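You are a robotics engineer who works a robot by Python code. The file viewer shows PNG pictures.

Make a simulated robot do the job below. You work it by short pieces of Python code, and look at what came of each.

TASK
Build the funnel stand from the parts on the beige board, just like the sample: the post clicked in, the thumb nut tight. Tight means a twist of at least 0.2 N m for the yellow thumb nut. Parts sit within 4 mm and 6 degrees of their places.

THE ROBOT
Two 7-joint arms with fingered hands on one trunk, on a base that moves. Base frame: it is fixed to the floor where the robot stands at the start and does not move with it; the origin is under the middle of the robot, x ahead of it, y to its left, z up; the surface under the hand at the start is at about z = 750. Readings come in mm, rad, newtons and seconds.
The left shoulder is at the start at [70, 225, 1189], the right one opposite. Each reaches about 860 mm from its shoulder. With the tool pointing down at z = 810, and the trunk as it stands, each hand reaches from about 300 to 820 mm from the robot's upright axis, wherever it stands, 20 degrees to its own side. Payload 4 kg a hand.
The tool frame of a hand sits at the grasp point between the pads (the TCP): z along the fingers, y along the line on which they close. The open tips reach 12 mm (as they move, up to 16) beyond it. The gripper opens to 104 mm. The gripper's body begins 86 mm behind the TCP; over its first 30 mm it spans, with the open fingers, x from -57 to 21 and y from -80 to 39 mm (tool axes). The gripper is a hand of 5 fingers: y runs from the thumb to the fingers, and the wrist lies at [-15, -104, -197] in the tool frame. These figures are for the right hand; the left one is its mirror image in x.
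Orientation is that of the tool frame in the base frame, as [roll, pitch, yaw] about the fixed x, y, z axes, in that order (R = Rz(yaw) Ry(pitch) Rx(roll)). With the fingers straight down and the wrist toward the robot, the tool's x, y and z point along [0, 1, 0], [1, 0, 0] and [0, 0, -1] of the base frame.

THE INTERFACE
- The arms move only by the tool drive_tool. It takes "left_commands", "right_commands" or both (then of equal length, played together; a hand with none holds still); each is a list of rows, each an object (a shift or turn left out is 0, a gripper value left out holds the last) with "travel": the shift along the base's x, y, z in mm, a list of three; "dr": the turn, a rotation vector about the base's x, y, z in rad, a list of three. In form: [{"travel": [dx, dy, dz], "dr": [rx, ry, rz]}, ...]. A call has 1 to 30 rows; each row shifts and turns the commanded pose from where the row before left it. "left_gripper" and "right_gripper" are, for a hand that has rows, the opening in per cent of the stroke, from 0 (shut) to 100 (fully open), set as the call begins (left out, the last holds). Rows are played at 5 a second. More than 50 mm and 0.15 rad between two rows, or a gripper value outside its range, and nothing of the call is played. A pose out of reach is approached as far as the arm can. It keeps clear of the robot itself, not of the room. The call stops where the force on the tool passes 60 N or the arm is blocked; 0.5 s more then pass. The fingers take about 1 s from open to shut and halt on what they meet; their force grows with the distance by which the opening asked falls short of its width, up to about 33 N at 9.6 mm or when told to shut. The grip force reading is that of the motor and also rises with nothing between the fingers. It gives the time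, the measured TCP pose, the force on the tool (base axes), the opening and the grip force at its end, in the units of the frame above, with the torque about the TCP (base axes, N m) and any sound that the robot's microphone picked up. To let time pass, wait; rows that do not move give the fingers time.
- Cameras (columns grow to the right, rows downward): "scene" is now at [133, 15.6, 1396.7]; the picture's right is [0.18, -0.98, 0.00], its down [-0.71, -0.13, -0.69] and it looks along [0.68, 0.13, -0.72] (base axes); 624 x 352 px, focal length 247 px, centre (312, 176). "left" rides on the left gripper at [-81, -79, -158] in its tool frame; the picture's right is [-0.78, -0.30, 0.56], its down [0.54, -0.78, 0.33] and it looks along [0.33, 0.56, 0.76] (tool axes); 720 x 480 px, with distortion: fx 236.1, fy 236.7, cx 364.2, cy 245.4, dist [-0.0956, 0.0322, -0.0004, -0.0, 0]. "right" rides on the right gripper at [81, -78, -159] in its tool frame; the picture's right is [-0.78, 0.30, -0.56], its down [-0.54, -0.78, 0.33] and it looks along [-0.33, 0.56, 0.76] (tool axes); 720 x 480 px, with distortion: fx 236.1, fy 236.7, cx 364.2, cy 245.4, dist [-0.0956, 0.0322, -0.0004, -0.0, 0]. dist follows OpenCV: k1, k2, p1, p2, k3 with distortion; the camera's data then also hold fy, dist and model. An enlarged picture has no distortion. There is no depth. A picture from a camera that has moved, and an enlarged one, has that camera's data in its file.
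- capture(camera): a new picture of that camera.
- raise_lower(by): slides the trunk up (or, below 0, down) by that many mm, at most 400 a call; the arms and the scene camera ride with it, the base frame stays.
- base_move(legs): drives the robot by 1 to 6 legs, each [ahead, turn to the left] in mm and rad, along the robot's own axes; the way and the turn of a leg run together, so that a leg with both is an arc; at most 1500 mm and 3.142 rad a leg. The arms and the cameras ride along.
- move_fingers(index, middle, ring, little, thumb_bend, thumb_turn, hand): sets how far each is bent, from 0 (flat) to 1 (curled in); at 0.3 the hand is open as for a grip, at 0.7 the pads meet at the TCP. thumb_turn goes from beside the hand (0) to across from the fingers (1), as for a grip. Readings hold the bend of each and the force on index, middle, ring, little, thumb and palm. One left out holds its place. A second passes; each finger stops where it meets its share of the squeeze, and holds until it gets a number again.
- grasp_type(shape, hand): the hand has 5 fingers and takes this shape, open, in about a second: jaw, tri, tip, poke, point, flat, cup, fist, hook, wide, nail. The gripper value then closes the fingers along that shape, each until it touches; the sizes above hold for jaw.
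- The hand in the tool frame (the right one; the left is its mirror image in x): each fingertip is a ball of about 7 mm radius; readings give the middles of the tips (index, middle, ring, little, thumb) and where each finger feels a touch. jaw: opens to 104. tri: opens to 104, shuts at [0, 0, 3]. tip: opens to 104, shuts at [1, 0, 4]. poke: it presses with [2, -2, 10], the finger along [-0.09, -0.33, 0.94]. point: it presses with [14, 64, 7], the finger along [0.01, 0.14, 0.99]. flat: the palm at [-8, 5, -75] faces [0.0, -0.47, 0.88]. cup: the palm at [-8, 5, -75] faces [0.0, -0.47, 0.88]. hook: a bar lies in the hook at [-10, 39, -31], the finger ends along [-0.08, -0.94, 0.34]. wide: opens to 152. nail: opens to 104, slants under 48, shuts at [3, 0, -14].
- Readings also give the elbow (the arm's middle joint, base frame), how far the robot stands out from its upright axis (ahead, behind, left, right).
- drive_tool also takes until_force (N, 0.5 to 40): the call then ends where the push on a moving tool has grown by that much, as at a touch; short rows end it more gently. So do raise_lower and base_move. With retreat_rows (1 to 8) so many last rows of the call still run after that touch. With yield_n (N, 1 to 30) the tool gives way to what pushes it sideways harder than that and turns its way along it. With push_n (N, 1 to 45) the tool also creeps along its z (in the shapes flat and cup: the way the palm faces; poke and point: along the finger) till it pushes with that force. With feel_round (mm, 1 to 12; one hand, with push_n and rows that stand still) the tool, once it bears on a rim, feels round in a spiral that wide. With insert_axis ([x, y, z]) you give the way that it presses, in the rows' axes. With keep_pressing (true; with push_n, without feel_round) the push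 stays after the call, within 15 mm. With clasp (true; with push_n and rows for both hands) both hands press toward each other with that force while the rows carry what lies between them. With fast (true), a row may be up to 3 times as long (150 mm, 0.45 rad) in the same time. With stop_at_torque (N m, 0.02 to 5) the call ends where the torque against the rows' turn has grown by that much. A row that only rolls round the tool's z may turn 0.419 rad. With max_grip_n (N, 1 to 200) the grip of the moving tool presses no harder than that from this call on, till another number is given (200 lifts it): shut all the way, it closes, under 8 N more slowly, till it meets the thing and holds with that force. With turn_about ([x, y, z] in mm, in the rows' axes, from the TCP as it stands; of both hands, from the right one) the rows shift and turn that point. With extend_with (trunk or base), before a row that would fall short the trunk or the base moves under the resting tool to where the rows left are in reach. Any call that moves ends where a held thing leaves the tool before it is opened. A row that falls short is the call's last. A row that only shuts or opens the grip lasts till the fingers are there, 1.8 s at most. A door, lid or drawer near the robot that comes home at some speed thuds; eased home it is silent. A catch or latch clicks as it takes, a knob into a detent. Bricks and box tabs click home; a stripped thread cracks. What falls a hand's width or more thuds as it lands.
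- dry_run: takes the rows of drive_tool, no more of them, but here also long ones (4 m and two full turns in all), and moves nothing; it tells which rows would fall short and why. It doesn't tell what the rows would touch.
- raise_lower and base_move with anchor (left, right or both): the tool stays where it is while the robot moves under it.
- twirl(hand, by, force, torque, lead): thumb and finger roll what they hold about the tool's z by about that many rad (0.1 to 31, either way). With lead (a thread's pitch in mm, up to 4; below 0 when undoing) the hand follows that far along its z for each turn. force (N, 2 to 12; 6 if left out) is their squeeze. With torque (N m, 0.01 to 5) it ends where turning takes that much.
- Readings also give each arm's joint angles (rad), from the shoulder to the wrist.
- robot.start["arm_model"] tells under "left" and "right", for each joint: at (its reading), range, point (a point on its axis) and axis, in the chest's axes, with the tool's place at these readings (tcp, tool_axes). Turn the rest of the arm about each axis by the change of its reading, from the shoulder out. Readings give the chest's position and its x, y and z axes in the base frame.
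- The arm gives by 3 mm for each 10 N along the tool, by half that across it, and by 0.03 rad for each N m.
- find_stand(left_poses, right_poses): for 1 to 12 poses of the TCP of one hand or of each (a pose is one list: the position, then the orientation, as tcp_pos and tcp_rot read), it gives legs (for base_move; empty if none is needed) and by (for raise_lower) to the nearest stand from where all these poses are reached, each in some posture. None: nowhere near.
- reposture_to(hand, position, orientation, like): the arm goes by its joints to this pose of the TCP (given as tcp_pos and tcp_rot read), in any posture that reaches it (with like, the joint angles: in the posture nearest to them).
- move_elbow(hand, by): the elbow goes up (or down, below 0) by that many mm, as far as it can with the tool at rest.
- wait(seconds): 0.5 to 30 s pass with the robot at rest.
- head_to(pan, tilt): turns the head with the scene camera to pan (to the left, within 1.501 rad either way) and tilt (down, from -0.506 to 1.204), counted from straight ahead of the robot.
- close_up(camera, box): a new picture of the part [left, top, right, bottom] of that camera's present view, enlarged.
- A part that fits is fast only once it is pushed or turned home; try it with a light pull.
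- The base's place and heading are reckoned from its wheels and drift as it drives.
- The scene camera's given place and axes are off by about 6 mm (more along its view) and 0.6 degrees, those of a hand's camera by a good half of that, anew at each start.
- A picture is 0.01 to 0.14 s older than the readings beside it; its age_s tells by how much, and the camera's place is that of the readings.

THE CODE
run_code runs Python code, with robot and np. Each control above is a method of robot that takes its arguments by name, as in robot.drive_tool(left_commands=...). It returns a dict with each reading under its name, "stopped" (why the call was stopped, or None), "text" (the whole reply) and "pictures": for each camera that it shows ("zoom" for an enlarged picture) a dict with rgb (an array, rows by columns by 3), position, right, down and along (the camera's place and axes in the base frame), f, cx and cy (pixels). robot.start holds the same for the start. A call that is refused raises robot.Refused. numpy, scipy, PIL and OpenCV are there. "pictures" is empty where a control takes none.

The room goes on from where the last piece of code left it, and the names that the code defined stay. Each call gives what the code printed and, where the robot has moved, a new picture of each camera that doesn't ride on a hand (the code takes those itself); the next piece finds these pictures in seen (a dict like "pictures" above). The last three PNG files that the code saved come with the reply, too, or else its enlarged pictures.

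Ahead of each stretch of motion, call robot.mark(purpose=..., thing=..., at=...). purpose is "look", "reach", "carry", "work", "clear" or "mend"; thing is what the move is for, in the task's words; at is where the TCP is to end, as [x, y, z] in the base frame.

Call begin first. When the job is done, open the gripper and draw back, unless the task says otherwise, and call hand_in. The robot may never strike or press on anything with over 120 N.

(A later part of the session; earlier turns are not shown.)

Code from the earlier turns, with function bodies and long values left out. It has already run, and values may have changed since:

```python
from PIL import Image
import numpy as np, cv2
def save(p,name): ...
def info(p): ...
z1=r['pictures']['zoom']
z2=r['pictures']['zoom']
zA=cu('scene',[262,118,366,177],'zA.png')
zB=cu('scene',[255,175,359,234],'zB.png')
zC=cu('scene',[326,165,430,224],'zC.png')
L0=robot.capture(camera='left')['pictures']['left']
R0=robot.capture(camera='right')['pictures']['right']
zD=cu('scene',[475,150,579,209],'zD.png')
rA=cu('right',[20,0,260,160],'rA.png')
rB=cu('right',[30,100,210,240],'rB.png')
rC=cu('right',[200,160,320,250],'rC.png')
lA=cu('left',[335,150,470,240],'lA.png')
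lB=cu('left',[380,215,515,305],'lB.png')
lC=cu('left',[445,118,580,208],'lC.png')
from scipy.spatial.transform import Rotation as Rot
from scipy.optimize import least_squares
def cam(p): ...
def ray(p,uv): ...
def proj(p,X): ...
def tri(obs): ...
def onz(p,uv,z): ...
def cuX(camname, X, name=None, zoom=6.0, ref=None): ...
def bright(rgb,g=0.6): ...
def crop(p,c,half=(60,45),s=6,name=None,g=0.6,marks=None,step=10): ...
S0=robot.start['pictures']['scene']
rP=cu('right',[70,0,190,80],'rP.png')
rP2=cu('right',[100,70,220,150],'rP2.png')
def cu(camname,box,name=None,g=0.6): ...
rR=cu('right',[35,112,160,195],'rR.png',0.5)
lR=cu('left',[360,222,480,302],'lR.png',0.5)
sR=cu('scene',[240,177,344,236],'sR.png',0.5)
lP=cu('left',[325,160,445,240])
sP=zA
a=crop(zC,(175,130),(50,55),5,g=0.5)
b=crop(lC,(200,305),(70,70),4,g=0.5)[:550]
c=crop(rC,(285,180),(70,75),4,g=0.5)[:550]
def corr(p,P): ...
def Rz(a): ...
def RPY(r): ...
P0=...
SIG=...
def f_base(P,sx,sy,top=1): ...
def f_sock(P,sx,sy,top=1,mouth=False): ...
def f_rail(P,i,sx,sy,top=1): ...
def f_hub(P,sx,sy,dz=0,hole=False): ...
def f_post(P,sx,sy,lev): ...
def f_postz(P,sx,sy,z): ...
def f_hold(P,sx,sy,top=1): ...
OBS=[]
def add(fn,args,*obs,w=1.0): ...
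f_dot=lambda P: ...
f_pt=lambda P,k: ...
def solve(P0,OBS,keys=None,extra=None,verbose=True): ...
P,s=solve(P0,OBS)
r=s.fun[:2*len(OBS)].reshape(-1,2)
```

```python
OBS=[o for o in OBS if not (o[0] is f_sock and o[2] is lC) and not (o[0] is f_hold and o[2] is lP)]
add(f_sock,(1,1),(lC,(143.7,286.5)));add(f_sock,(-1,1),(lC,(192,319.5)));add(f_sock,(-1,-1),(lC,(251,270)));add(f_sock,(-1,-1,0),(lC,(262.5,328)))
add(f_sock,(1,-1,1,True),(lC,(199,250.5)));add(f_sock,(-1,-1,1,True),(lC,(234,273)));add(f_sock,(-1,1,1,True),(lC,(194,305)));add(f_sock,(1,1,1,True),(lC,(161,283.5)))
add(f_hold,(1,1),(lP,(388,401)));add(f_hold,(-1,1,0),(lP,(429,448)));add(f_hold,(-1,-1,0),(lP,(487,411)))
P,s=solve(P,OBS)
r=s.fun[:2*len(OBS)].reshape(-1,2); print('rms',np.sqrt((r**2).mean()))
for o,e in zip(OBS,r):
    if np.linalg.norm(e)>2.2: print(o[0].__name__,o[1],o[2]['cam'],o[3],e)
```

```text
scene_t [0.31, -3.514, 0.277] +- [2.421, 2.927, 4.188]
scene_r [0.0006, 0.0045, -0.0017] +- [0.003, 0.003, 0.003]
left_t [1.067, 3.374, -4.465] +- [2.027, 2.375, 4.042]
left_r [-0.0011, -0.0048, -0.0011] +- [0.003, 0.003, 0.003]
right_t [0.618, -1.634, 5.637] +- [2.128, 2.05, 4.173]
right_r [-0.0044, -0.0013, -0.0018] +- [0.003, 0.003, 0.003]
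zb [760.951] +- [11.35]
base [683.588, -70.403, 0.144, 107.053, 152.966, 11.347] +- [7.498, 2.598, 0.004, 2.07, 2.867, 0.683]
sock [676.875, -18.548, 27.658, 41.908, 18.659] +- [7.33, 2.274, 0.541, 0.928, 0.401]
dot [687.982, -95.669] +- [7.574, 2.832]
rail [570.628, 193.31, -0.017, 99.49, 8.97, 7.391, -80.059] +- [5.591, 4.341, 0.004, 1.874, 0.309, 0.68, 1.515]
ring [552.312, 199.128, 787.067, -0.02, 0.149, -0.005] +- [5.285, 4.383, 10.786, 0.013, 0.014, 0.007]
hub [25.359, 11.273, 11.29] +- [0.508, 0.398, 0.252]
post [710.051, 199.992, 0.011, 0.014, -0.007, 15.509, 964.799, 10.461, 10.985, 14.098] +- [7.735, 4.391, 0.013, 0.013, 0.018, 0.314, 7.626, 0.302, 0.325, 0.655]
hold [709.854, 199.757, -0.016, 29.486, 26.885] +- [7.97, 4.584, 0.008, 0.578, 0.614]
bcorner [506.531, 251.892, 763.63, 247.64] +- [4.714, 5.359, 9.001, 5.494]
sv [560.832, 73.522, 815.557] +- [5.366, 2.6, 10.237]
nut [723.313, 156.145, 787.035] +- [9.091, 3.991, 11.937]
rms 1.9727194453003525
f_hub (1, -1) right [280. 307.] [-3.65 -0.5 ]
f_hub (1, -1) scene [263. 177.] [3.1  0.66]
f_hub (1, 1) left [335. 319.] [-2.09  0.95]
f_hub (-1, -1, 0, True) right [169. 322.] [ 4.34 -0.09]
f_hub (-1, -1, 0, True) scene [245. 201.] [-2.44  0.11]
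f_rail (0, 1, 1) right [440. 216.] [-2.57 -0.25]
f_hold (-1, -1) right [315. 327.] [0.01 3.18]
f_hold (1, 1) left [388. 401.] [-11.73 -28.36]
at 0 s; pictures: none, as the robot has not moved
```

```python
OBS=[o for o in OBS if not (o[0] is f_hold and o[2] is lP and o[1]==(1,1))]
P,s=solve(P,OBS,verbose=False,extra=lambda P:[(P['zb'][0]-758)/4])
print({k:np.round(v,3).tolist() for k,v in P.items()})
cS,cL,cR=corr(S0,P),corr(L0,P),corr(R0,P)
for n,uv in dict(farleft=(232,151),nearleft=(118,340),faredge=(450,177),right1=(520,230),right2=(568,350)).items(): print(n,onz(cS,uv,750))
print('jug funnel',tri([(cS,(405,251)),(cR,(197,355))]))
print('bottle',tri([(cS,(239,273)),(cL,(505,470))]))
print('napkin',tri([(cS,(317,261)),(cL,(551,327)),(cR,(101,282))]))
sF=cu('scene',[275,143,379,202],'sF.png'); sF['cam']='scene'
rF=cu('right',[150,105,270,185],'rF.png'); rF['cam']='right'
lF=cu('left',[375,150,495,230],'lF.png'); lF['cam']='left'
```

```text
{'scene_t': [0.37, -2.653, 0.053], 'scene_r': [0.0, 0.004, -0.002], 'left_t': [0.472, 2.679, -3.297], 'left_r': [0.0, -0.007, -0.001], 'right_t': [0.599, -0.987, 6.401], 'right_r': [-0.005, -0.002, -0.002], 'zb': [758.433], 'base': [685.131, -70.952, 0.145, 107.462, 153.561, 11.385], 'sock': [678.4, -18.867, 27.769, 42.036, 18.732], 'dot': [689.543, -96.304], 'rail': [571.665, 193.69, -0.016, 99.813, 9.004, 7.48, -80.34], 'ring': [553.283, 199.519, 784.724, -0.02, 0.149, -0.005], 'hub': [25.444, 11.32, 11.325], 'post': [711.412, 200.427, 0.011, 0.014, -0.008, 15.558, 963.19, 10.491, 11.018, 14.12], 'hold': [711.522, 200.203, -0.018, 29.676, 27.272], 'bcorner': [507.391, 252.513, 765.097, 248.146], 'sv': [561.895, 73.526, 813.282], 'nut': [723.664, 156.198, 785.983]}
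farleft [817.91 474.98 750.  ]
nearleft [166.74 463.96 750.  ]
faredge [ 826.25 -355.    750.  ]
right1 [ 635.41 -518.36  750.  ]
right2 [ 331.9  -507.06  750.  ]
jug funnel (array([ 388.13, -116.01,  953.04]), array([0.82, 0.82]))
bottle (array([286.12, 176.62, 959.86]), array([2.13, 2.13]))
napkin (array([402.22,  53.4 , 798.63]), array([ 5.34, 24.18, 21.51]))
at 0 s; pictures: sF.png, rF.png, lF.png
```

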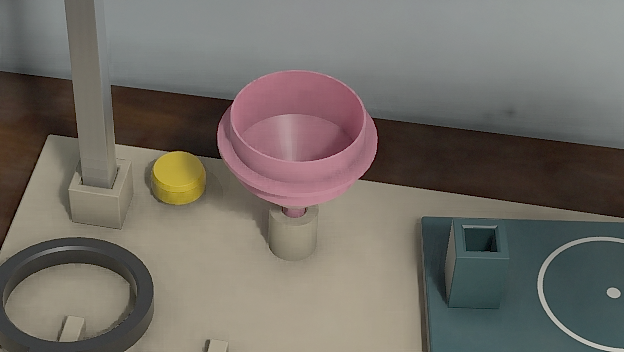

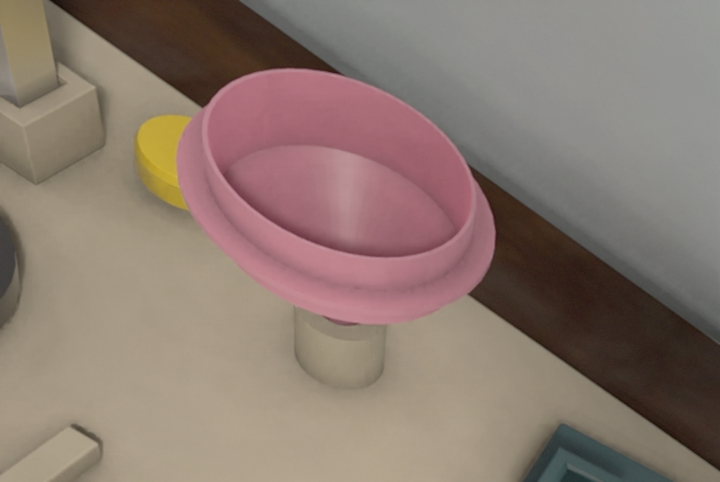

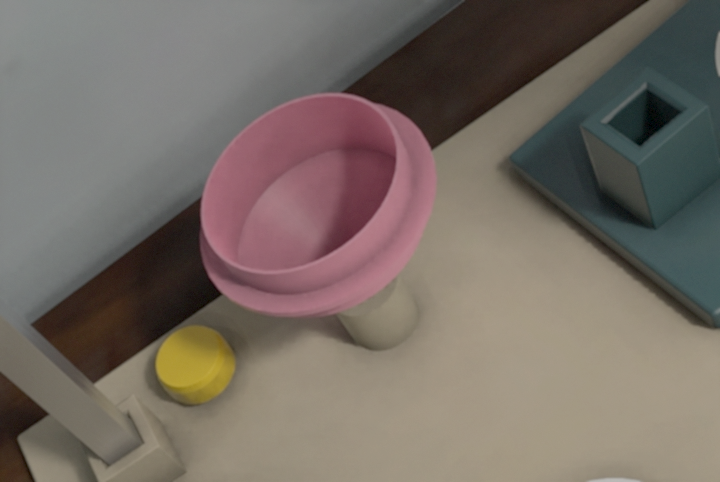

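```python
from scipy.ndimage import map_coordinates, gaussian_filter
def circ(c,r,R=np.eye(3),n=60,a0=0,a1=2*np.pi):
    a=np.linspace(a0,a1,n,endpoint=False); return np.array(c)+(R@np.stack([r*np.cos(a),r*np.sin(a),0*a])).T
def fitcirc(obs,x0,fixz=None,tilt=None):
    R=np.eye(3) if tilt is None else tilt
    def res(x):
        c=np.array([x[0],x[1],x[2] if fixz is None else fixz]); out=[]
        for p,uvs in obs:
            q=corr(p,P); cur=proj(q,circ(c,x[3],R,720))
            for uv in uvs:
                d=np.linalg.norm(cur-np.array(uv),axis=1); i=d.argmin(); t=cur[(i+1)%720]-cur[i-1]; t/=np.linalg.norm(t)
                e=np.array(uv)-cur[i]; out.append(e[0]*t[1]-e[1]*t[0])
        out.append((x[2]-x0[2])*1e-3)
        return out
    s=least_squares(res,np.array(x0,float),diff_step=1e-4); return s.x,np.round(np.sqrt(np.mean(s.fun**2)),2)
print('rim',fitcirc([(sF,[(298,70),(231,115),(365,120),(298,165)]),(rF,[(295,69),(202,125),(475,205),(380,262)]),(lF,[(330,94),(201,215),(398,160),(275,275)])],[690,80,860,32]))
print('flange',fitcirc([(sF,[(217,135),(378,138),(298,192)]),(rF,[(178,160),(495,235)]),(lF,[(436,180),(200,245),(290,314)])],[690,80,845,40]))
print('fholder',fitcirc([(sF,[(269,243),(292,260),(316,243)]),(rF,[(295,352),(345,388),(383,362)]),(lF,[(377,350),(417,315)])],[690,80,758,14]))
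print('nut top',fitcirc([(sF,[(178,151),(152,171),(204,174),(178,192)]),(lF,[(190,326),(156,366),(224,350),(188,388)]),(rF,[(165,116),(137,140)])],[723,156,780,15]))
print('nut bot',fitcirc([(sF,[(178,206)]),(lF,[(195,404),(236,360)]),(rF,[(180,209)])],[723,156,765,15]))
print('sieve rim',fitcirc([(zB,[(329,245),(454,247),(392,297),(375,196)]),(rB,[(400,380),(563,388),(485,439)]),(lB,[(423,165),(525,82),(505,232)])],[562,73,768,30]))
Rr=RPY(P['ring'][3:]); c0=P['ring'][:3]+Rr@np.array([78,0,0])
print('ring c0',c0)
print('ring outer',fitcirc([(rR,[(213,140),(350,63),(656,215),(500,299)]),(lR,[(199,200),(325,61),(413,150),(280,279)]),(sR,[(195,90),(280,35),(362,88),(300,147)])],[*c0,45],tilt=Rr))
Rtop=np.array([[0,1,0],[1,0,0],[0,0,-1.]]).T
def state():
    return robot.capture(camera='scene')
st=robot.start
def pose(st,h): return np.array(st[h+'_tcp_pos'],float),RPY(st[h+'_tcp_rot'])
def dry(h,st,poses):
    p,R=pose(st,h); rows=[]
    for p2,R2 in poses:
        rows.append({'travel':(np.array(p2)-p).tolist(),'dr':Rot.from_matrix(R2@R.T).as_rotvec().tolist()}); p,R=np.array(p2,float),R2
    return robot.dry_run(**{h+'_commands':rows})
def Rx(a): return Rot.from_euler('x',a).as_matrix()
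def Ry(a): return Rot.from_euler('y',a).as_matrix()
for th in (0,-60,-85):
    Rg=Rx(np.radians(th))@Rtop
    print(th,Rg[:,2])
    d=dry('left',st,[([711,200,935]-60*Rg[:,2],Rg),([711,200,935],Rg),([711,200,1065],Rg),([678,-19,1065],Rz(.145)@Rg),([678,-19,945],Rz(.145)@Rg)])
    print(d['text'])
```

```text
rim (array([705.25,  85.99, 858.45,  36.08]), np.float64(0.99))
flange (array([704.92,  85.36, 843.96,  43.16]), np.float64(0.83))
fholder (array([  32.93, -239.88,  774.17,  729.07]), np.float64(10.4))
nut top (array([733.12, 158.46, 775.03,  15.62]), np.float64(1.02))
nut bot (array([734.57, 158.94, 760.96,  16.66]), np.float64(0.0))
sieve rim (array([562.5 ,  73.73, 769.89,  31.54]), np.float64(1.27))
ring c0 [630.42 199.11 773.18]
ring outer (array([631.04, 198.4 , 773.87,  46.25]), np.float64(1.14))
0 [ 0.  0. -1.]
every row is in reach
left fingertips at the last pose, as now bent (base frame): [[736.0, -16.0, 942.0], [735.0, 1.0, 941.0], [733.0, 18.0, 945.0], [728.0, 32.0, 964.0], [620.0, -27.0, 943.0]]
-60 [ 0.   -0.87 -0.5 ]
every row is in reach
left fingertips at the last pose, as now bent (base frame): [[736.0, -16.0, 949.0], [736.0, -8.0, 934.0], [736.0, 4.0, 921.0], [729.0, 27.0, 918.0], [620.0, -28.0, 944.0]]
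-85 [ 0.   -1.   -0.09]
every row is in reach
left fingertips at the last pose, as now bent (base frame): [[736.0, -13.0, 951.0], [737.0, -13.0, 934.0], [737.0, -7.0, 917.0], [731.0, 12.0, 904.0], [620.0, -29.0, 945.0]]
at 0 s; pictures: scene
```

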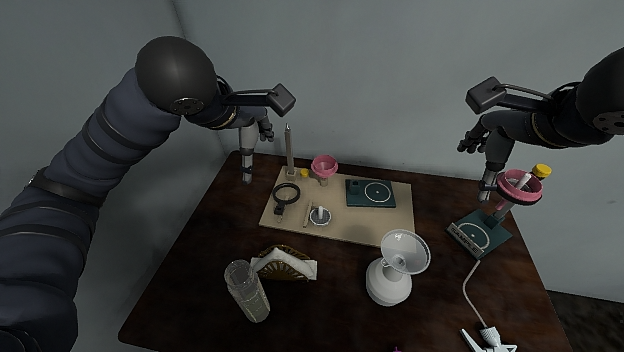

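```python
Image.fromarray(cv2.resize(bright(S0['rgb'],0.5),None,fx=2,fy=2,interpolation=cv2.INTER_CUBIC)).save('a.png')
Image.fromarray(bright(L0['rgb'],0.5)).save('b.png')
def az(p,uv):
    C,d=ray(p,uv); return C[:2],d[:2]/np.linalg.norm(d[:2])
for uvS,uvL in [((176,5),(5,130)),((222,140),(240,221))]:
    (a,u),(b,v)=az(cS,uvS),az(cL,uvL)
    t=np.linalg.solve(np.array([u,-v]).T,b-a); print(a+u*t[0],u,v, 'at x=840:',a+u*(840-a[0])/u[0], b+v*(840-b[0])/v[0])
```

```text
[829.67 512.95] [0.81 0.58] [0.74 0.67] at x=840: [840.   520.35] [840.   522.31]
[926.38 580.59] [0.81 0.58] [0.75 0.66] at x=840: [840.   518.92] [840.   505.49]
at 0 s; pictures: a.png, b.png
```

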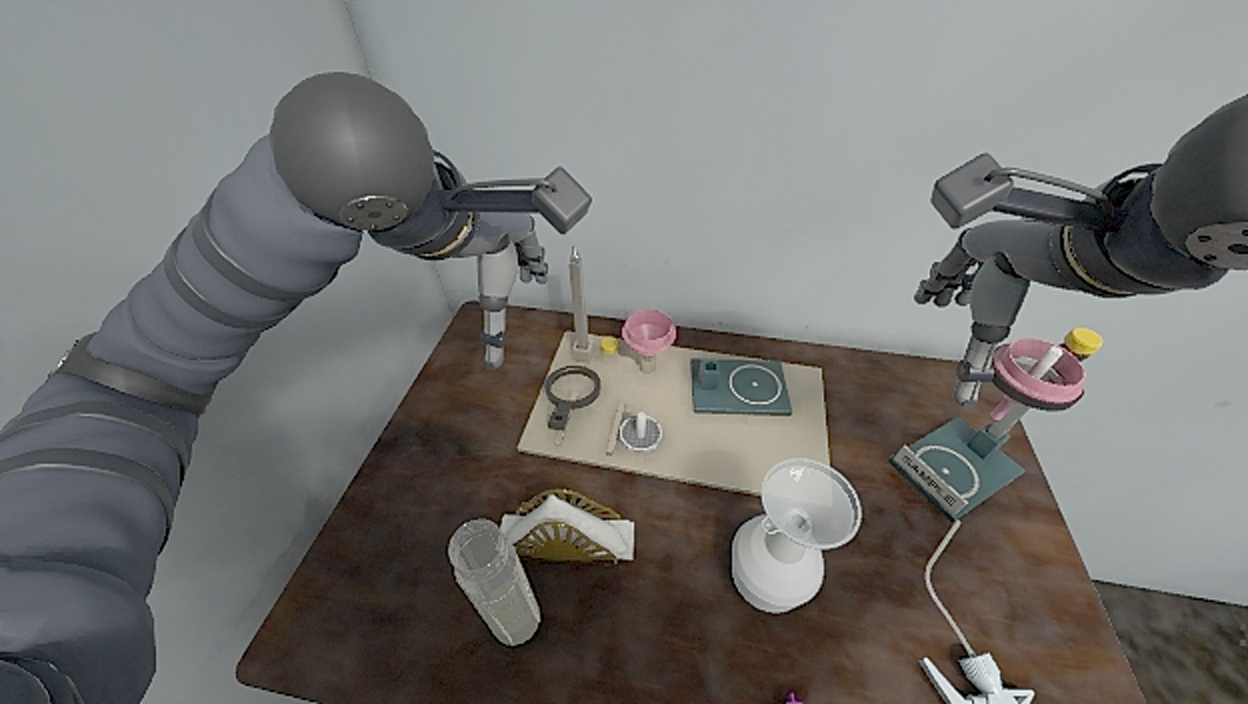

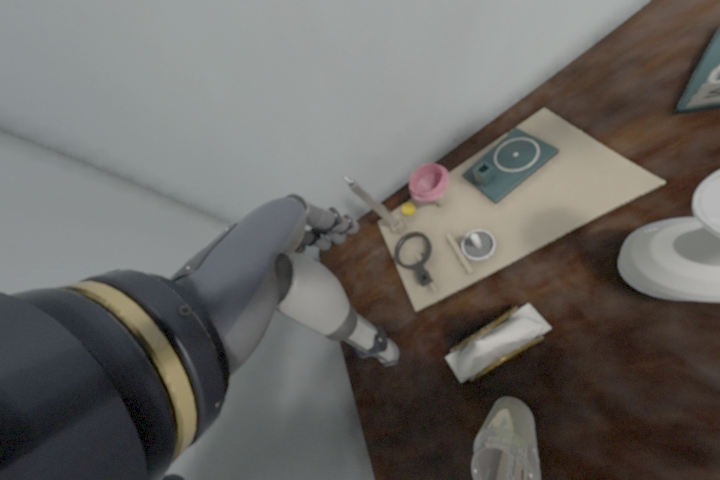

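```python
robot.mark(purpose='reach',thing='post',at=[711,200,940])
st=robot.grasp_type(shape='tri',hand='left')
print(st['text'])
Ryaw=lambda d:Rz(np.radians(d))@Rtop
for nm,ps in dict(ring=[([553,199,900],Ryaw(90)),([553,199,780],Ryaw(90)),([553,199,900],Ryaw(80)),([678,-19,1040],Ryaw(8)),([678,-19,983],Ryaw(8))],
                  nut=[([733,158,900],Ryaw(0)),([733,158,768],Ryaw(0)),([733,158,1030],Ryaw(0)),([678,-19,1030],Ryaw(0))],
                  fun=[([705,86,850],Ryaw(0)),([705,86,1110],Ryaw(0)),([690,-96,1110],Ryaw(0)),([690,-96,1000],Ryaw(0))]).items():
    print(nm,dry('left',st,ps)['text'])
```

```text
t: 0.9
left_tcp_pos: [453.9, 180.3, 1089.3]
left_tcp_rot: [-3.141, 0.0, 1.574]
left_force: [0.0, -0.1, 0.4]
left_ft_torque: [-0.01, 0.0, 0.0]
left_gripper_width: 102.4
left_gripper_force: 0.0
left_shape: tri
left_bend: [0.31, 0.3, 0.92, 0.92, 0.3, 0.97]
left_finger forces: [0.1, 0.0, 0.0, 0.0, 0.0, 0.0]
left_fingertips: [[-7.6, 57.7, 3.2], [8.5, 58.3, 5.0], [25.4, -8.1, -50.5], [36.3, -9.2, -54.9], [-0.1, -59.3, 1.9]]
left_joint angles: [1.148, 0.749, -0.688, 2.302, 1.009, -2.011, 1.086]
left_elbow: [305.3, 440.3, 1101.3]
right_tcp_pos: [469.8, -192.3, 1106.8]
right_tcp_rot: [-3.14, 0.001, 1.568]
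right_force: [0.8, 0.4, 0.1]
right_ft_torque: [-0.01, -0.01, 0.03]
right_gripper_width: 103.7
right_gripper_force: 0.0
right_shape: jaw
right_bend: [0.3, 0.3, 0.3, 0.3, 0.3, 0.97]
right_finger forces: [0.0, 0.1, 0.1, 0.1, 0.0, 0.0]
right_fingertips: [[5.4, 57.7, 2.4], [-11.0, 58.8, 3.5], [-27.7, 58.6, 0.0], [-42.6, 56.8, -19.3], [-0.6, -59.3, 2.0]]
right_joint angles: [1.405, 0.902, -0.944, 2.229, 1.157, -1.803, 1.124]
right_elbow: [283.3, -474.1, 1164.0]
trunk travel left (down, up): [-684.0, 256.0]
robot x, y, heading: [-0.1, 1.5, -0.003]
stands out: [547.0, 270.0, 518.0, 549.0]
chest position: [0.3, -0.0, 1188.7]
chest axes: [[1.0, 0.0, -0.0001], [0.0, 1.0, 0.0], [0.0001, 0.0, 1.0]]
head pan, tilt: [0.187, 0.81]
ring every row is in reach
left fingertips at the last pose, as now bent (base frame): [[737.0, -18.0, 980.0], [735.0, -1.0, 979.0], [667.0, 5.0, 1034.0], [664.0, 16.0, 1039.0], [620.0, -26.0, 981.0]]
nut every row is in reach
left fingertips at the last pose, as now bent (base frame): [[736.0, -26.0, 1027.0], [737.0, -9.0, 1026.0], [670.0, 7.0, 1081.0], [669.0, 18.0, 1086.0], [619.0, -18.0, 1028.0]]
fun every row is in reach
left fingertips at the last pose, as now bent (base frame): [[748.0, -103.0, 997.0], [749.0, -86.0, 996.0], [682.0, -70.0, 1051.0], [681.0, -59.0, 1056.0], [631.0, -95.0, 998.0]]
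at 1 s; pictures: scene
```

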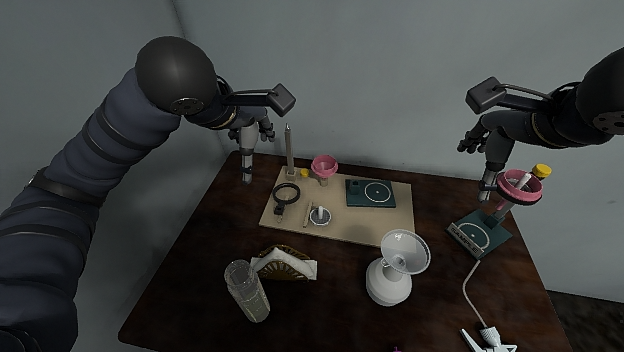

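```python
w1=cu('scene',[520,270,624,329],'w1.png',0.5); w1['cam']='scene'
w2=cu('scene',[150,0,290,170],'w2.png',0.5); w2['cam']='scene'
w3=cu('right',[370,310,520,410],'w3.png',0.5); w3['cam']='right'
```

```text
at 1 s; pictures: w1.png, w2.png, w3.png
```

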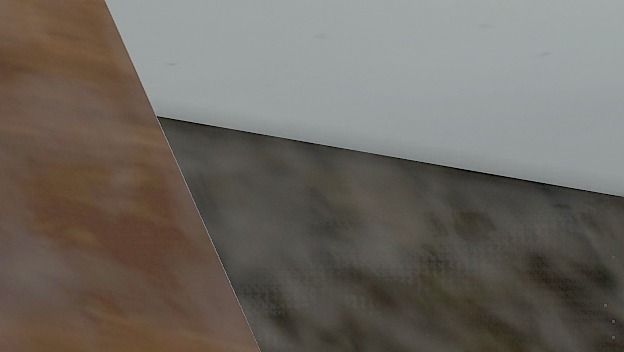

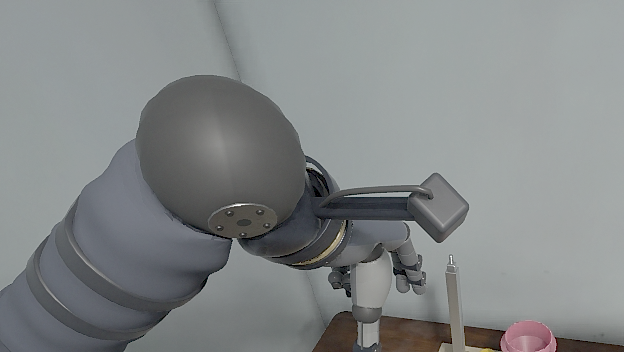

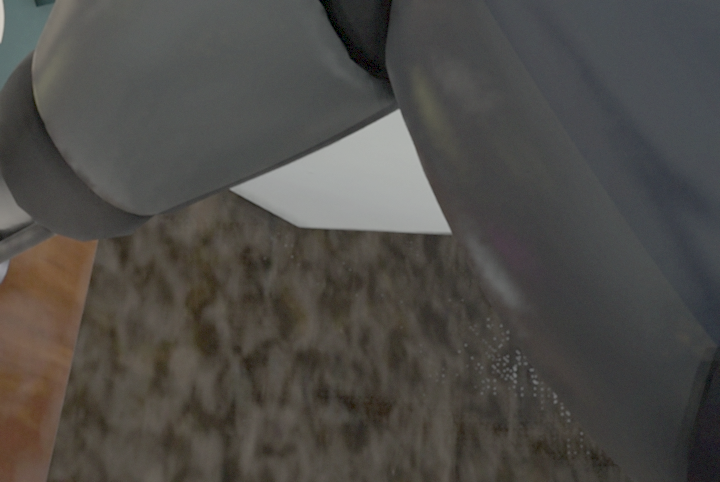

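```python
print(onz(corr(w1,P),(158,116),0),onz(corr(w1,P),(623,197),0))
print(onz(corr(w3,P),(305,229),0),onz(corr(w3,P),(450,235),0))
a,u=az(corr(w2,P),(222,25)); b,v=az(corr(w2,P),(320,315))
for x in (840,860,880,900): print(x,a+u*(x-a[0])/u[0],b+v*(x-b[0])/v[0])
```

```text
[  839.62 -1132.97     0.  ] [  839.6  -1500.27     0.  ]
[  840.57 -1521.34     0.  ] [  959.29 -1891.72     0.  ]
840 [840.   526.08] [840.   529.41]
860 [860.   540.56] [860.   543.98]
880 [880.   555.03] [880.   558.55]
900 [900.   569.51] [900.   573.13]
at 1 s; pictures: none, as the robot has not moved
```

```python
AM=robot.start['arm_model']
def fk(h,q,chest=np.array([0.3,0,1188.7])):
    m=AM[h]; R=np.eye(3); t=np.zeros(3); pts=[];axs=[]
    for i in range(7):
        p=np.array(m['point'][i]); a=np.array(m['axis'][i]); a=a/np.linalg.norm(a)
        pts.append(R@p+t+chest); axs.append(R@a)
        Ri=Rot.from_rotvec(a*(q[i]-m['at'][i])).as_matrix()
        t=R@(p-Ri@p)+t; R=R@Ri
    return R@np.array(m['tcp'])+t+chest, R@np.array(m['tool_axes']).T, np.array(pts),np.array(axs)
def ik(h,q,p,Rt,chest=np.array([0.3,0,1188.7])):
    q=np.array(q,float); lo,hi=np.array(AM[h]['range']).T
    for it in range(40):
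        pc,Rc,pts,axs=fk(h,q,chest)
        e=np.r_[(p-pc)/1000,Rot.from_matrix(Rt@Rc.T).as_rotvec()*0.3]
        if np.linalg.norm(e)<1e-5: break
        J=np.array([np.r_[np.cross(axs[i],pc-pts[i])/1000,axs[i]*0.3] for i in range(7)]).T
        q=np.clip(q+J.T@np.linalg.solve(J@J.T+1e-5*np.eye(6),e),lo,hi)
    return q
def elbow_max_y(p,R,h='left',cz=1188.7):
    sg=1 if h=='left' else -1
    w=p+R@np.array([15*sg,-104,-197]); s=np.array([70,225*sg,cz]); d=np.linalg.norm(w-s); u=(w-s)/d
    al=(330.6**2-310.6**2+d*d)/(2*d); r=np.sqrt(max(330.6**2-al*al,0))
    return s[1]+al*u[1]+sg*r*np.sqrt(1-u[1]**2),d
from scipy.interpolate import CubicSpline, PchipInterpolator
from scipy.spatial.transform import Slerp
def plan(p0,R0,wps,step=32,rstep=0.11,ease=True,n=None):
    ps=[np.array(p0,float)]+[np.array(w[0],float) for w in wps]; Rs=[R0]+[w[1] for w in wps]
    L=[0]
    for i in range(1,len(ps)):
        L.append(L[-1]+max(np.linalg.norm(ps[i]-ps[i-1])/step,Rot.from_matrix(Rs[i]@Rs[i-1].T).magnitude()/rstep,1e-3))
    L=np.array(L); f=PchipInterpolator(L,np.array(ps)); 
    rv=np.array([Rot.from_matrix(R@R0.T).as_rotvec() for R in Rs]); g=PchipInterpolator(L,rv)
    N=n or int(np.ceil(L[-1]))+(2 if ease and L[-1]>1.5 else 0); N=max(N,1)
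    w=np.ones(N)
    if ease and N>=4: w[0]=w[-1]=0.35; w[1]=w[-2]=0.75
    u=np.cumsum(w)/w.sum()*L[-1]
    return [(f(x),Rot.from_rotvec(g(x)).as_matrix()@R0) for x in u]
def torows(p,R,path):
    rows=[]
    for p2,R2 in path:
        rows.append({'travel':(p2-p).tolist(),'dr':Rot.from_matrix(R2@R.T).as_rotvec().tolist()}); p,R=p2,R2
    return rows
def preview(h,st,path):
    q=st[h+'_joint angles']; ch=np.array(st['chest position'])
    for p,R in path:
        q=ik(h,q,p,R,ch); pc,Rc,pts,_=fk(h,q,ch)
        print(np.round(p),'elbow',np.round(pts[3]),'wrist',np.round(pts[5]),'maxy,d',np.round(elbow_max_y(p,R,h,ch[2])),'q6',round(q[5],2),'err',round(np.linalg.norm(pc-p),1))
def brief(st,h='left'):
    print('t',st['t'],'stopped',st['stopped'])
    for k in ('tcp_pos','tcp_rot','force','ft_torque','gripper_width','gripper_force','finger forces','fingertips','joint angles','elbow'): print(' ',k,st.get(h+'_'+k))
    print('  out',st.get('stands out'),'chest',st.get('chest position'),'base',st.get('robot x, y, heading'))
    known=('t:','left_','right_','trunk travel','robot x','stands out','chest ','head pan')
    for l in st['text'].split('\n'):
        if not l.startswith(known): print('  >>',l)
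Rtilt=lambda th,yaw=0:Rz(np.radians(yaw))@Rx(np.radians(-th))@Rtop
p,R=pose(st,'left')
path=plan(p,R,[([570,165,1062],Rtilt(0)),([660,205,1030],Rtilt(20)),([711,238,985],Rtilt(40))])
preview('left',st,path)
```

```text
[ 464.  177. 1087.] elbow [ 309.  435. 1099.] wrist [ 360.  191. 1285.] maxy,d [485. 307.] q6 -2.0 err 0.0
[ 486.  171. 1083.] elbow [ 315.  428. 1098.] wrist [ 382.  186. 1280.] maxy,d [476. 327.] q6 -1.96 err 0.0
[ 514.  167. 1077.] elbow [ 320.  420. 1097.] wrist [ 410.  182. 1274.] maxy,d [466. 354.] q6 -1.9 err 0.0
[ 542.  165. 1070.] elbow [ 325.  413. 1095.] wrist [ 438.  180. 1267.] maxy,d [457. 379.] q6 -1.84 err 0.0
[ 569.  165. 1062.] elbow [ 330.  406. 1095.] wrist [ 465.  180. 1260.] maxy,d [448. 404.] q6 -1.78 err 0.0
[ 596.  170. 1054.] elbow [ 330.  405. 1091.] wrist [ 492.  194. 1251.] maxy,d [446. 428.] q6 -1.69 err 0.0
[ 623.  183. 1046.] elbow [ 322.  411. 1082.] wrist [ 519.  228. 1238.] maxy,d [454. 452.] q6 -1.56 err 0.0
[ 648.  198. 1036.] elbow [ 314.  415. 1073.] wrist [ 543.  267. 1222.] maxy,d [460. 477.] q6 -1.42 err 0.0
[ 667.  209. 1026.] elbow [ 310.  415. 1065.] wrist [ 563.  298. 1203.] maxy,d [462. 499.] q6 -1.32 err 0.0
[ 684.  219. 1014.] elbow [ 309.  413. 1058.] wrist [ 580.  325. 1181.] maxy,d [461. 520.] q6 -1.24 err 0.0
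[ 699.  228. 1001.] elbow [ 308.  408. 1050.] wrist [ 594.  350. 1157.] maxy,d [458. 540.] q6 -1.17 err 0.0
[708. 235. 990.] elbow [ 308.  403. 1045.] wrist [ 603.  368. 1136.] maxy,d [455. 555.] q6 -1.13 err 0.0
[711. 238. 985.] elbow [ 309.  401. 1043.] wrist [ 607.  376. 1126.] maxy,d [453. 561.] q6 -1.12 err 0.0
at 1 s; pictures: none, as the robot has not moved
```

```python
def go(h,wps,grip=None,step=32,rstep=0.11,n=None,ease=True,show=True,**kw):
    global st
    p,R=pose(st,h); rows=torows(p,R,plan(p,R,wps,step,rstep,ease,n))
    a={h+'_commands':rows}
    if grip is not None: a[h+'_gripper']=grip
    st=robot.drive_tool(**a,**kw)
    if show: brief(st,h)
    return st
def cap(c,name=None,g=0.6):
    p=robot.capture(camera=c)['pictures'][c]; p['cam']=c
    if name: Image.fromarray(bright(p['rgb'],g)).save(name)
    return p
def cu(camname,box,name=None,g=0.6):
    p=robot.close_up(camera=camname,box=[int(round(b)) for b in box])['pictures']['zoom']; p['cam']=camname
    if name: Image.fromarray(bright(p['rgb'],g)).save(name)
    return p
def cuX(c,X,name=None,zoom=6.0,ref=None,g=0.6):
    if ref is None: ref=cap(c)
    H,W=ref['rgb'].shape[:2]
    u,v=proj(corr(ref,P),X)[0]; w=W/zoom/2; h=H/zoom/2
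    u=min(max(u,w),W-w); v=min(max(v,h),H-h)
    return cu(c,[u-w,v-h,u+w,v+h],name,g)
robot.mark(purpose='reach',thing='post',at=[711,200,938])
go('left',[([600,170,1054],Rtilt(4))],grip=55)
L1=cap('left','L1.png')
```

```text
t 2.9 stopped None
  tcp_pos [601.5, 171.4, 1052.9]
  tcp_rot [-3.141, 0.064, 1.567]
  force [-0.1, 0.0, -0.5]
  ft_torque [-0.01, 0.02, -0.02]
  gripper_width 56.0
  gripper_force 0.1
  finger forces [0.0, 0.0, 0.1, 0.0, 0.0, 0.0]
  fingertips [[-8.6, 36.5, 4.4], [8.6, 34.8, 3.3], [25.1, -7.2, -54.9], [36.1, -7.9, -61.0], [0.1, -35.3, 3.9]]
  joint angles [1.213, 0.668, -0.895, 1.792, 0.881, -1.607, 0.866]
  elbow [324.1, 418.7, 1107.2]
  out [669.0, 270.0, 497.0, 549.0] chest [0.4, 0.2, 1189.9] base [-0.1, 1.5, -0.003]
  >> left joints allow a turn about the tool's z of: [2.443, -2.443]
at 3 s; pictures: scene, L1.png
```

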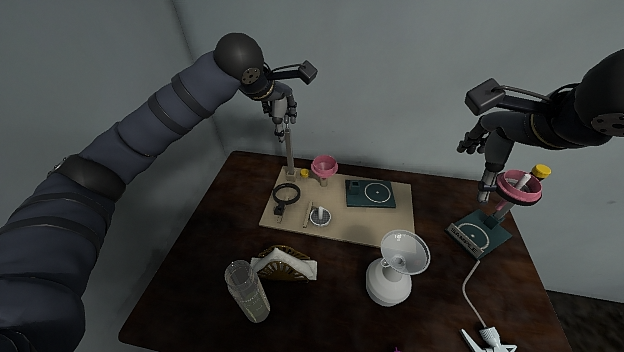

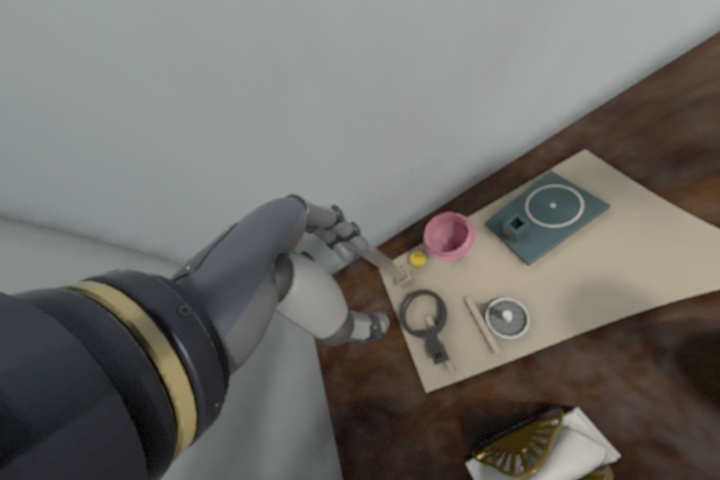

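```python
l1B=cu('left',[480,168,615,268],'l1B.png',0.5)
l1R=cu('left',[385,280,535,380],'l1R.png',0.5)
l1P=cu('left',[345,205,480,295],'l1P.png',0.6)
def pred(p,items):
    q=corr(p,P)
    for fn,args in items: print(fn.__name__,args,np.round(proj(q,fn(P,*args))[0],1))
CN=[(-1,1),(-1,-1),(1,-1),(1,1)]
pred(l1B,[(f_dot,())]+[(f_base,c) for c in CN]+[(f_sock,c) for c in CN]+[(f_sock,c+(1,True)) for c in CN])
pred(l1R,[(f_hub,c) for c in CN]+[(f_rail,(i,)+c) for i in (0,1) for c in CN]+[(f_pt,('sv',))])
pred(l1P,[(f_hold,c) for c in CN]+[(f_hold,c+(0,)) for c in CN])
```

```text
<lambda> () [387.8 178.9]
f_base (-1, 1) [263.6 456.2]
f_base (-1, -1) [681.9 173.3]
f_base (1, -1) [383.6  13.2]
f_base (1, 1) [ 45.1 266.4]
f_sock (-1, 1) [199.9 315. ]
f_sock (-1, -1) [271.8 263.6]
f_sock (1, -1) [205.6 214.7]
f_sock (1, 1) [137.6 264.6]
f_sock (-1, 1, 1, True) [200.8 298.2]
f_sock (-1, -1, 1, True) [248.9 263.8]
f_sock (1, -1, 1, True) [204.6 230.6]
f_sock (1, 1, 1, True) [158.4 264.4]
f_hub (-1, 1) [237.9 387.5]
f_hub (-1, -1) [301.5 361.1]
f_hub (1, -1) [269.3 290.2]
f_hub (1, 1) [209.1 316.9]
f_rail (0, -1, 1) [309.4 426.4]
f_rail (0, -1, -1) [332.2 417.9]
f_rail (0, 1, -1) [209.1 158.3]
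f_rail (0, 1, 1) [189.8 167.3]
f_rail (1, -1, 1) [524.9 345.6]
f_rail (1, -1, -1) [550.8 335.9]
f_rail (1, 1, -1) [391.7  72.8]
f_rail (1, 1, 1) [370.2  82.9]
<lambda> ('sv',) [574.8 157.6]
f_hold (-1, 1) [283.8 420.3]
f_hold (-1, -1) [351.6 384.2]
f_hold (1, -1) [320.9 318.6]
f_hold (1, 1) [255.8 354.6]
f_hold (-1, 1, 0) [310.  436.3]
f_hold (-1, -1, 0) [375.3 402.1]
f_hold (1, -1, 0) [345.1 338.8]
f_hold (1, 1, 0) [282.4 372.9]
at 3 s; pictures: l1B.png, l1R.png, l1P.png
```

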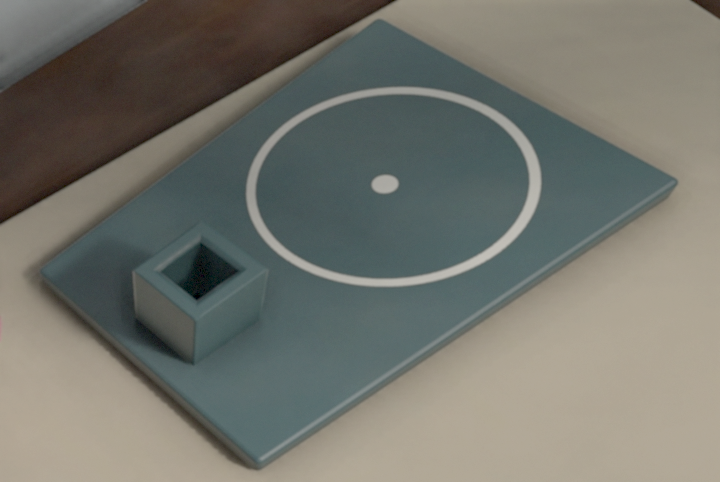

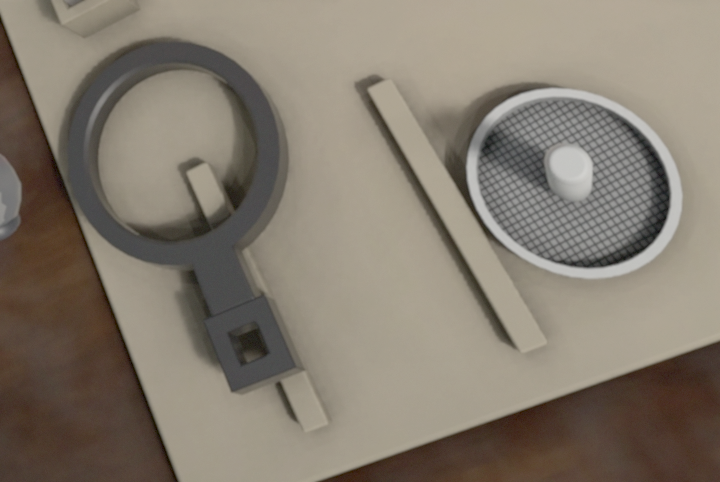

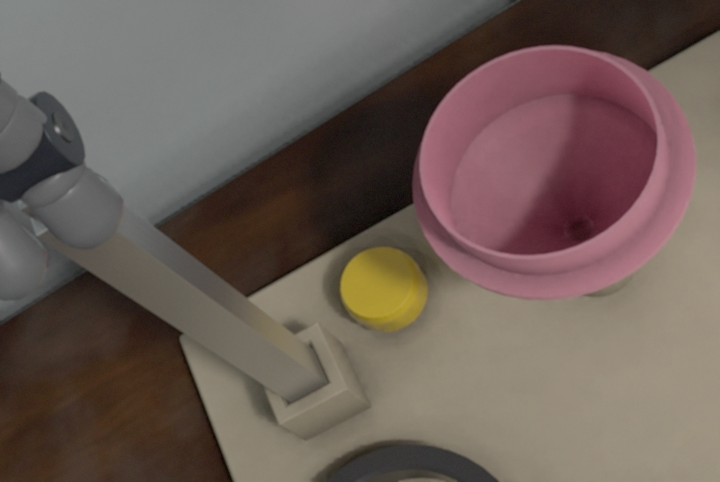

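```python
OBS=[o for o in OBS if not (o[0] is f_pt and o[1]==('nut',))]
add(f_dot,(),(l1B,(384.5,184)),w=2)
for c,uv in zip(CN,[(258,462),(679,180),(381,18),(40,271)]): add(f_base,c,(l1B,uv),w=.6)
add(f_sock,(-1,1),(l1B,(195,320)));add(f_sock,(-1,-1),(l1B,(268.5,269)));add(f_sock,(1,1),(l1B,(133,270)));add(f_sock,(-1,1,0),(l1B,(193.5,362)))
for c,uv in zip(CN,[(197,302),(245,269),(201,235.5),(154,270)]): add(f_sock,c+(1,True),(l1B,uv))
for c,uv in zip(CN,[(233,393),(297,366),(265,294),(205,320)]): add(f_hub,c,(l1R,uv))
for c,uv in zip(CN,[(305,431),(328,424),(205,162),(186,170)]): add(f_rail,(0,)+c,(l1R,uv),w=.6)
for c,uv in zip(CN,[(522,352),(547,343),(389,79),(368,88)]): add(f_rail,(1,)+c,(l1R,uv),w=.6)
add(f_pt,('sv',),(l1R,(568.5,161)))
add(f_hold,(-1,1),(l1P,(279,425)));add(f_hold,(-1,-1),(l1P,(348,389)));add(f_hold,(1,-1),(l1P,(317,323)));add(f_hold,(-1,1,0),(l1P,(305,439)));add(f_hold,(-1,-1,0),(l1P,(371,406)))
add(lambda P:np.array([P['bcorner'][2],P['bcorner'][3],P['zb'][0]]),(),(l1P,(179,337)),w=.5)
P,s=solve(P,OBS,keys=[k for k in P if k!='nut'])
r=s.fun[:2*len(OBS)].reshape(-1,2); print('rms',np.sqrt((r**2).mean()))
for o,e in zip(OBS,r):
    if np.linalg.norm(e)>2.2: print(o[0].__name__,o[1],o[2]['cam'],o[3],e)
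```

```text
scene_t [3.826, -1.824, 3.974] +- [2.405, 2.513, 3.158]
scene_r [-0.0003, 0.014, 0.006] +- [0.003, 0.003, 0.002]
left_t [2.243, 2.775, -2.357] +- [2.161, 2.142, 3.05]
left_r [0.0085, -0.0011, 0.0075] +- [0.002, 0.002, 0.002]
right_t [-1.292, -2.168, 8.941] +- [1.959, 2.073, 3.228]
right_r [-0.013, 0.0034, 0.0055] +- [0.002, 0.003, 0.002]
zb [760.847] +- [2.973]
base [684.103, -65.413, 0.156, 106.641, 152.22, 11.002] +- [2.666, 2.206, 0.003, 0.437, 0.414, 0.58]
sock [677.009, -14.072, 27.57, 41.53, 18.571] +- [2.68, 2.152, 0.16, 0.383, 0.161]
dot [688.758, -90.553] +- [2.65, 2.205]
rail [568.411, 195.323, -0.006, 98.927, 8.853, 7.731, -79.68] +- [2.813, 2.219, 0.003, 0.291, 0.227, 0.575, 0.283]
ring [550.279, 200.98, 786.955, -0.023, 0.148, 0.006] +- [2.81, 2.187, 2.906, 0.012, 0.013, 0.006]
hub [25.339, 11.168, 11.238] +- [0.164, 0.324, 0.144]
post [706.97, 203.438, 0.023, 0.016, -0.008, 15.428, 963.968, 10.403, 10.928, 14.01] +- [2.851, 2.147, 0.013, 0.013, 0.018, 0.146, 2.939, 0.236, 0.252, 0.596]
hold [707.282, 203.699, -0.008, 29.465, 26.888] +- [2.844, 2.215, 0.006, 0.157, 0.332]
bcorner [504.226, 253.078, 760.236, 251.911] +- [2.946, 2.4, 3.003, 2.321]
sv [560.991, 76.139, 814.1] +- [2.737, 2.14, 2.98]
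rms 0.7754273893097426
f_hub (1, -1) right [280. 307.] [-3.17 -0.49]
f_hub (1, -1) scene [263. 177.] [3.32 0.56]
f_hub (1, 1) left [335. 319.] [-2.53  0.79]
f_hub (-1, -1, 0, True) right [169. 322.] [ 4.35 -0.12]
f_hub (-1, -1, 0, True) scene [245. 201.] [-2.37  0.1 ]
f_rail (0, 1, 1) right [440. 216.] [-2.52  0.09]
f_hold (-1, -1) right [315. 327.] [-0.18  2.95]
<lambda> ('sv',) right [472. 345.] [ 2.18 -1.24]
f_sock (-1, 1, 0) left [193.5 362. ] [-0.24  2.59]
at 3 s; pictures: none, as the robot has not moved
```

```python
def corr(p,P):
    n=p['cam']; C,R=cam(p); dt=P[n+'_t']; dr=P[n+'_r']
    v=p.get('view')
    if v and v+'_t' in P: dt=dt+P[v+'_t']; dr=dr+P[v+'_r']
    R2=Rot.from_rotvec(dr).as_matrix()@R
    q={k:v for k,v in p.items()}; q['position']=C+R.T@dt; q['right'],q['down'],q['along']=R2
    return q
def newview(name,*pics,st_=0.5,sr=0.002):
    for p in pics: p['view']=name
    P[name+'_t']=np.zeros(3);P[name+'_r']=np.zeros(3);SIG[name+'_t']=np.ones(3)*st_;SIG[name+'_r']=np.ones(3)*sr
newview('vL0',lA,lB,lC,lR,lP,L0,lF); newview('vL1',L1,l1B,l1R,l1P)
def solve(P0,OBS,keys=None,extra=None,verbose=True):
    keys=keys or [k for k in P0 if k!='nut']; idx={};n=0
    for k in keys: idx[k]=slice(n,n+len(P0[k])); n+=len(P0[k])
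    def unp(x):
        P=dict(P0)
        for k in keys: P[k]=x[idx[k]]
        return P
    pics={}
    for i,o in enumerate(OBS): pics.setdefault(id(o[2]),[]).append(i)
    UV=np.array([o[3] for o in OBS]); W=np.array([o[4] for o in OBS])[:,None]
    def res(x):
        P=unp(x); pc={}; X=[]
        for fn,args,p,uv,w in OBS:
            kk=(id(fn),args)
            if kk not in pc: pc[kk]=fn(P,*args)
            X.append(pc[kk])
        X=np.array(X); E=np.zeros((len(OBS),2))
        for ii in pics.values(): E[ii]=proj(corr(OBS[ii[0]][2],P),X[ii])
        E=W*(E-UV); n_=np.linalg.norm(E,axis=1,keepdims=True); E=E/(1+(n_/2.0)**2)**0.25
        out=[E.ravel()]
        for k in keys:
            if k in SIG: out.append(P[k]/SIG[k])
        if extra: out.append(np.array(extra(P),float))
        return np.concatenate(out)
    x0=np.concatenate([P0[k] for k in keys]).astype(float)
    s=least_squares(res,x0,x_scale='jac')
    cov=np.linalg.pinv(s.jac.T@s.jac); sd=np.sqrt(np.diag(cov)); P=unp(s.x)
    if verbose:
        for k in keys: print(k,np.round(P[k],4 if k.endswith('_r') else 3).tolist(),'+-',np.round(sd[idx[k]],3).tolist())
    return P,s
P,s=solve(P,OBS)
print(L1['position'],L1['right'],L1['down'],L1['along'])
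p,R=pose(st,'left'); C,Rc=cam(L1); print(R.T@(C-p),Rc@R)
p,R=pose(robot.start,'left'); C,Rc=cam(L0); print(R.T@(C-p),Rc@R)
```

```text
scene_t [0.692, -3.002, 0.702] +- [2.141, 2.32, 2.818]
scene_r [-0.0002, 0.0061, -0.0014] +- [0.003, 0.003, 0.002]
left_t [0.881, 2.453, -4.203] +- [1.761, 1.688, 2.531]
left_r [0.0011, -0.0052, 0.0004] +- [0.003, 0.003, 0.003]
right_t [0.09, -1.464, 5.534] +- [1.754, 1.702, 2.48]
right_r [-0.006, -0.0006, -0.0017] +- [0.002, 0.003, 0.003]
zb [761.714] +- [4.273]
base [683.264, -69.196, 0.145, 107.066, 152.901, 11.105] +- [3.205, 2.013, 0.003, 0.85, 1.095, 0.593]
sock [676.679, -17.486, 27.706, 41.609, 18.644] +- [3.104, 1.918, 0.238, 0.482, 0.203]
dot [687.668, -94.471] +- [3.221, 2.048]
rail [569.854, 193.737, -0.017, 99.252, 8.85, 7.866, -79.921] +- [2.724, 2.367, 0.003, 0.722, 0.23, 0.572, 0.594]
ring [551.715, 199.633, 787.971, -0.024, 0.148, -0.005] +- [2.633, 2.34, 4.023, 0.012, 0.013, 0.006]
hub [25.391, 11.225, 11.269] +- [0.227, 0.334, 0.158]
post [709.047, 200.533, 0.012, 0.016, -0.009, 15.48, 965.522, 10.416, 10.954, 14.046] +- [3.211, 2.362, 0.013, 0.013, 0.017, 0.173, 3.128, 0.237, 0.25, 0.599]
hold [709.232, 200.621, -0.018, 29.559, 26.943] +- [3.422, 2.514, 0.006, 0.252, 0.372]
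bcorner [506.091, 252.386, 762.915, 248.395] +- [2.645, 2.741, 3.871, 2.859]
sv [561.158, 74.339, 815.246] +- [2.584, 1.922, 3.882]
vL0_t [-0.304, 0.253, -0.059] +- [0.448, 0.471, 0.458]
vL0_r [0.0004, 0.0004, -0.0009] +- [0.002, 0.002, 0.001]
vL1_t [0.345, -0.137, -0.006] +- [0.447, 0.472, 0.464]
vL1_r [-0.0002, -0.0014, 0.001] +- [0.002, 0.002, 0.001]
[ 522.   101.8 1216.4] [-0.3  -0.81 -0.51] [-0.77  0.52 -0.37] [ 0.56  0.28 -0.78]
[ -80.22  -79.33 -158.65] [[-0.78 -0.3   0.56]
 [ 0.54 -0.78  0.33]
 [ 0.33  0.56  0.76]]
[ -80.35  -77.05 -158.75] [[-0.78 -0.3   0.56]
 [ 0.54 -0.78  0.33]
 [ 0.33  0.56  0.76]]
at 3 s; pictures: none, as the robot has not moved
```

```python
for k in ('vL0_t','vL1_t'): SIG[k]=np.ones(3)*1.0
TH=40
Rg=Rtilt(TH,0.3)
G=np.array([709,200.5,940.])-4*Rg[:,2]
hov=G-52*Rg[:,2]
print(G,hov)
p,R=pose(st,'left')
wps=[([668,200,1030],Rtilt(18)),(hov,Rg)]
preview('left',st,plan(p,R,wps))
go('left',wps)
L2=cap('left','L2.png')
p,R=pose(st,'left'); C,Rc=cam(L2); print(R.T@(C-p))
```

```text
[708.99 203.07 943.06] [708.81 236.5  982.9 ]
[ 613.  176. 1050.] elbow [ 325.  418. 1105.] wrist [ 509.  210. 1245.] maxy,d [449. 443.] q6 -1.56 err 0.0
[ 636.  184. 1044.] elbow [ 323.  419. 1100.] wrist [ 531.  233. 1236.] maxy,d [450. 464.] q6 -1.47 err 0.0
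[ 661.  196. 1034.] elbow [ 320.  419. 1092.] wrist [ 556.  263. 1220.] maxy,d [452. 489.] q6 -1.35 err 0.0
[ 677.  206. 1024.] elbow [ 315.  420. 1084.] wrist [ 573.  292. 1202.] maxy,d [454. 508.] q6 -1.26 err 0.0
[ 692.  216. 1012.] elbow [ 312.  419. 1075.] wrist [ 587.  320. 1180.] maxy,d [455. 526.] q6 -1.18 err 0.0
[703. 226. 999.] elbow [ 309.  417. 1065.] wrist [ 598.  347. 1155.] maxy,d [454. 543.] q6 -1.11 err 0.0
[708. 233. 988.] elbow [ 306.  415. 1057.] wrist [ 603.  366. 1135.] maxy,d [454. 554.] q6 -1.07 err 0.0
[709. 236. 983.] elbow [ 304.  414. 1053.] wrist [ 604.  374. 1124.] maxy,d [454. 558.] q6 -1.05 err 0.0
t 5.0 stopped None
  tcp_pos [708.4, 235.8, 983.7]
  tcp_rot [-3.139, 0.707, 1.579]
  force [-0.1, 0.1, 0.6]
  ft_torque [0.01, -0.01, 0.0]
  gripper_width 56.1
  gripper_force 0.0
  finger forces [0.1, 0.0, 0.0, 0.0, 0.0, 0.0]
  fingertips [[-8.6, 36.5, 4.4], [8.8, 35.6, 3.8], [25.1, -7.2, -54.9], [36.1, -7.9, -61.0], [0.1, -35.3, 3.9]]
  joint angles [0.965, 0.639, -0.579, 1.164, 1.347, -1.063, 0.37]
  elbow [301.5, 413.9, 1051.6]
  out [775.0, 270.0, 490.0, 549.0] chest [0.5, -0.0, 1189.9] base [-0.1, 1.5, -0.003]
  >> left joints allow a turn about the tool's z of: [0.873, -1.571]
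[ -80.49  -79.77 -159.36]
at 5 s; pictures: scene, L2.png
```

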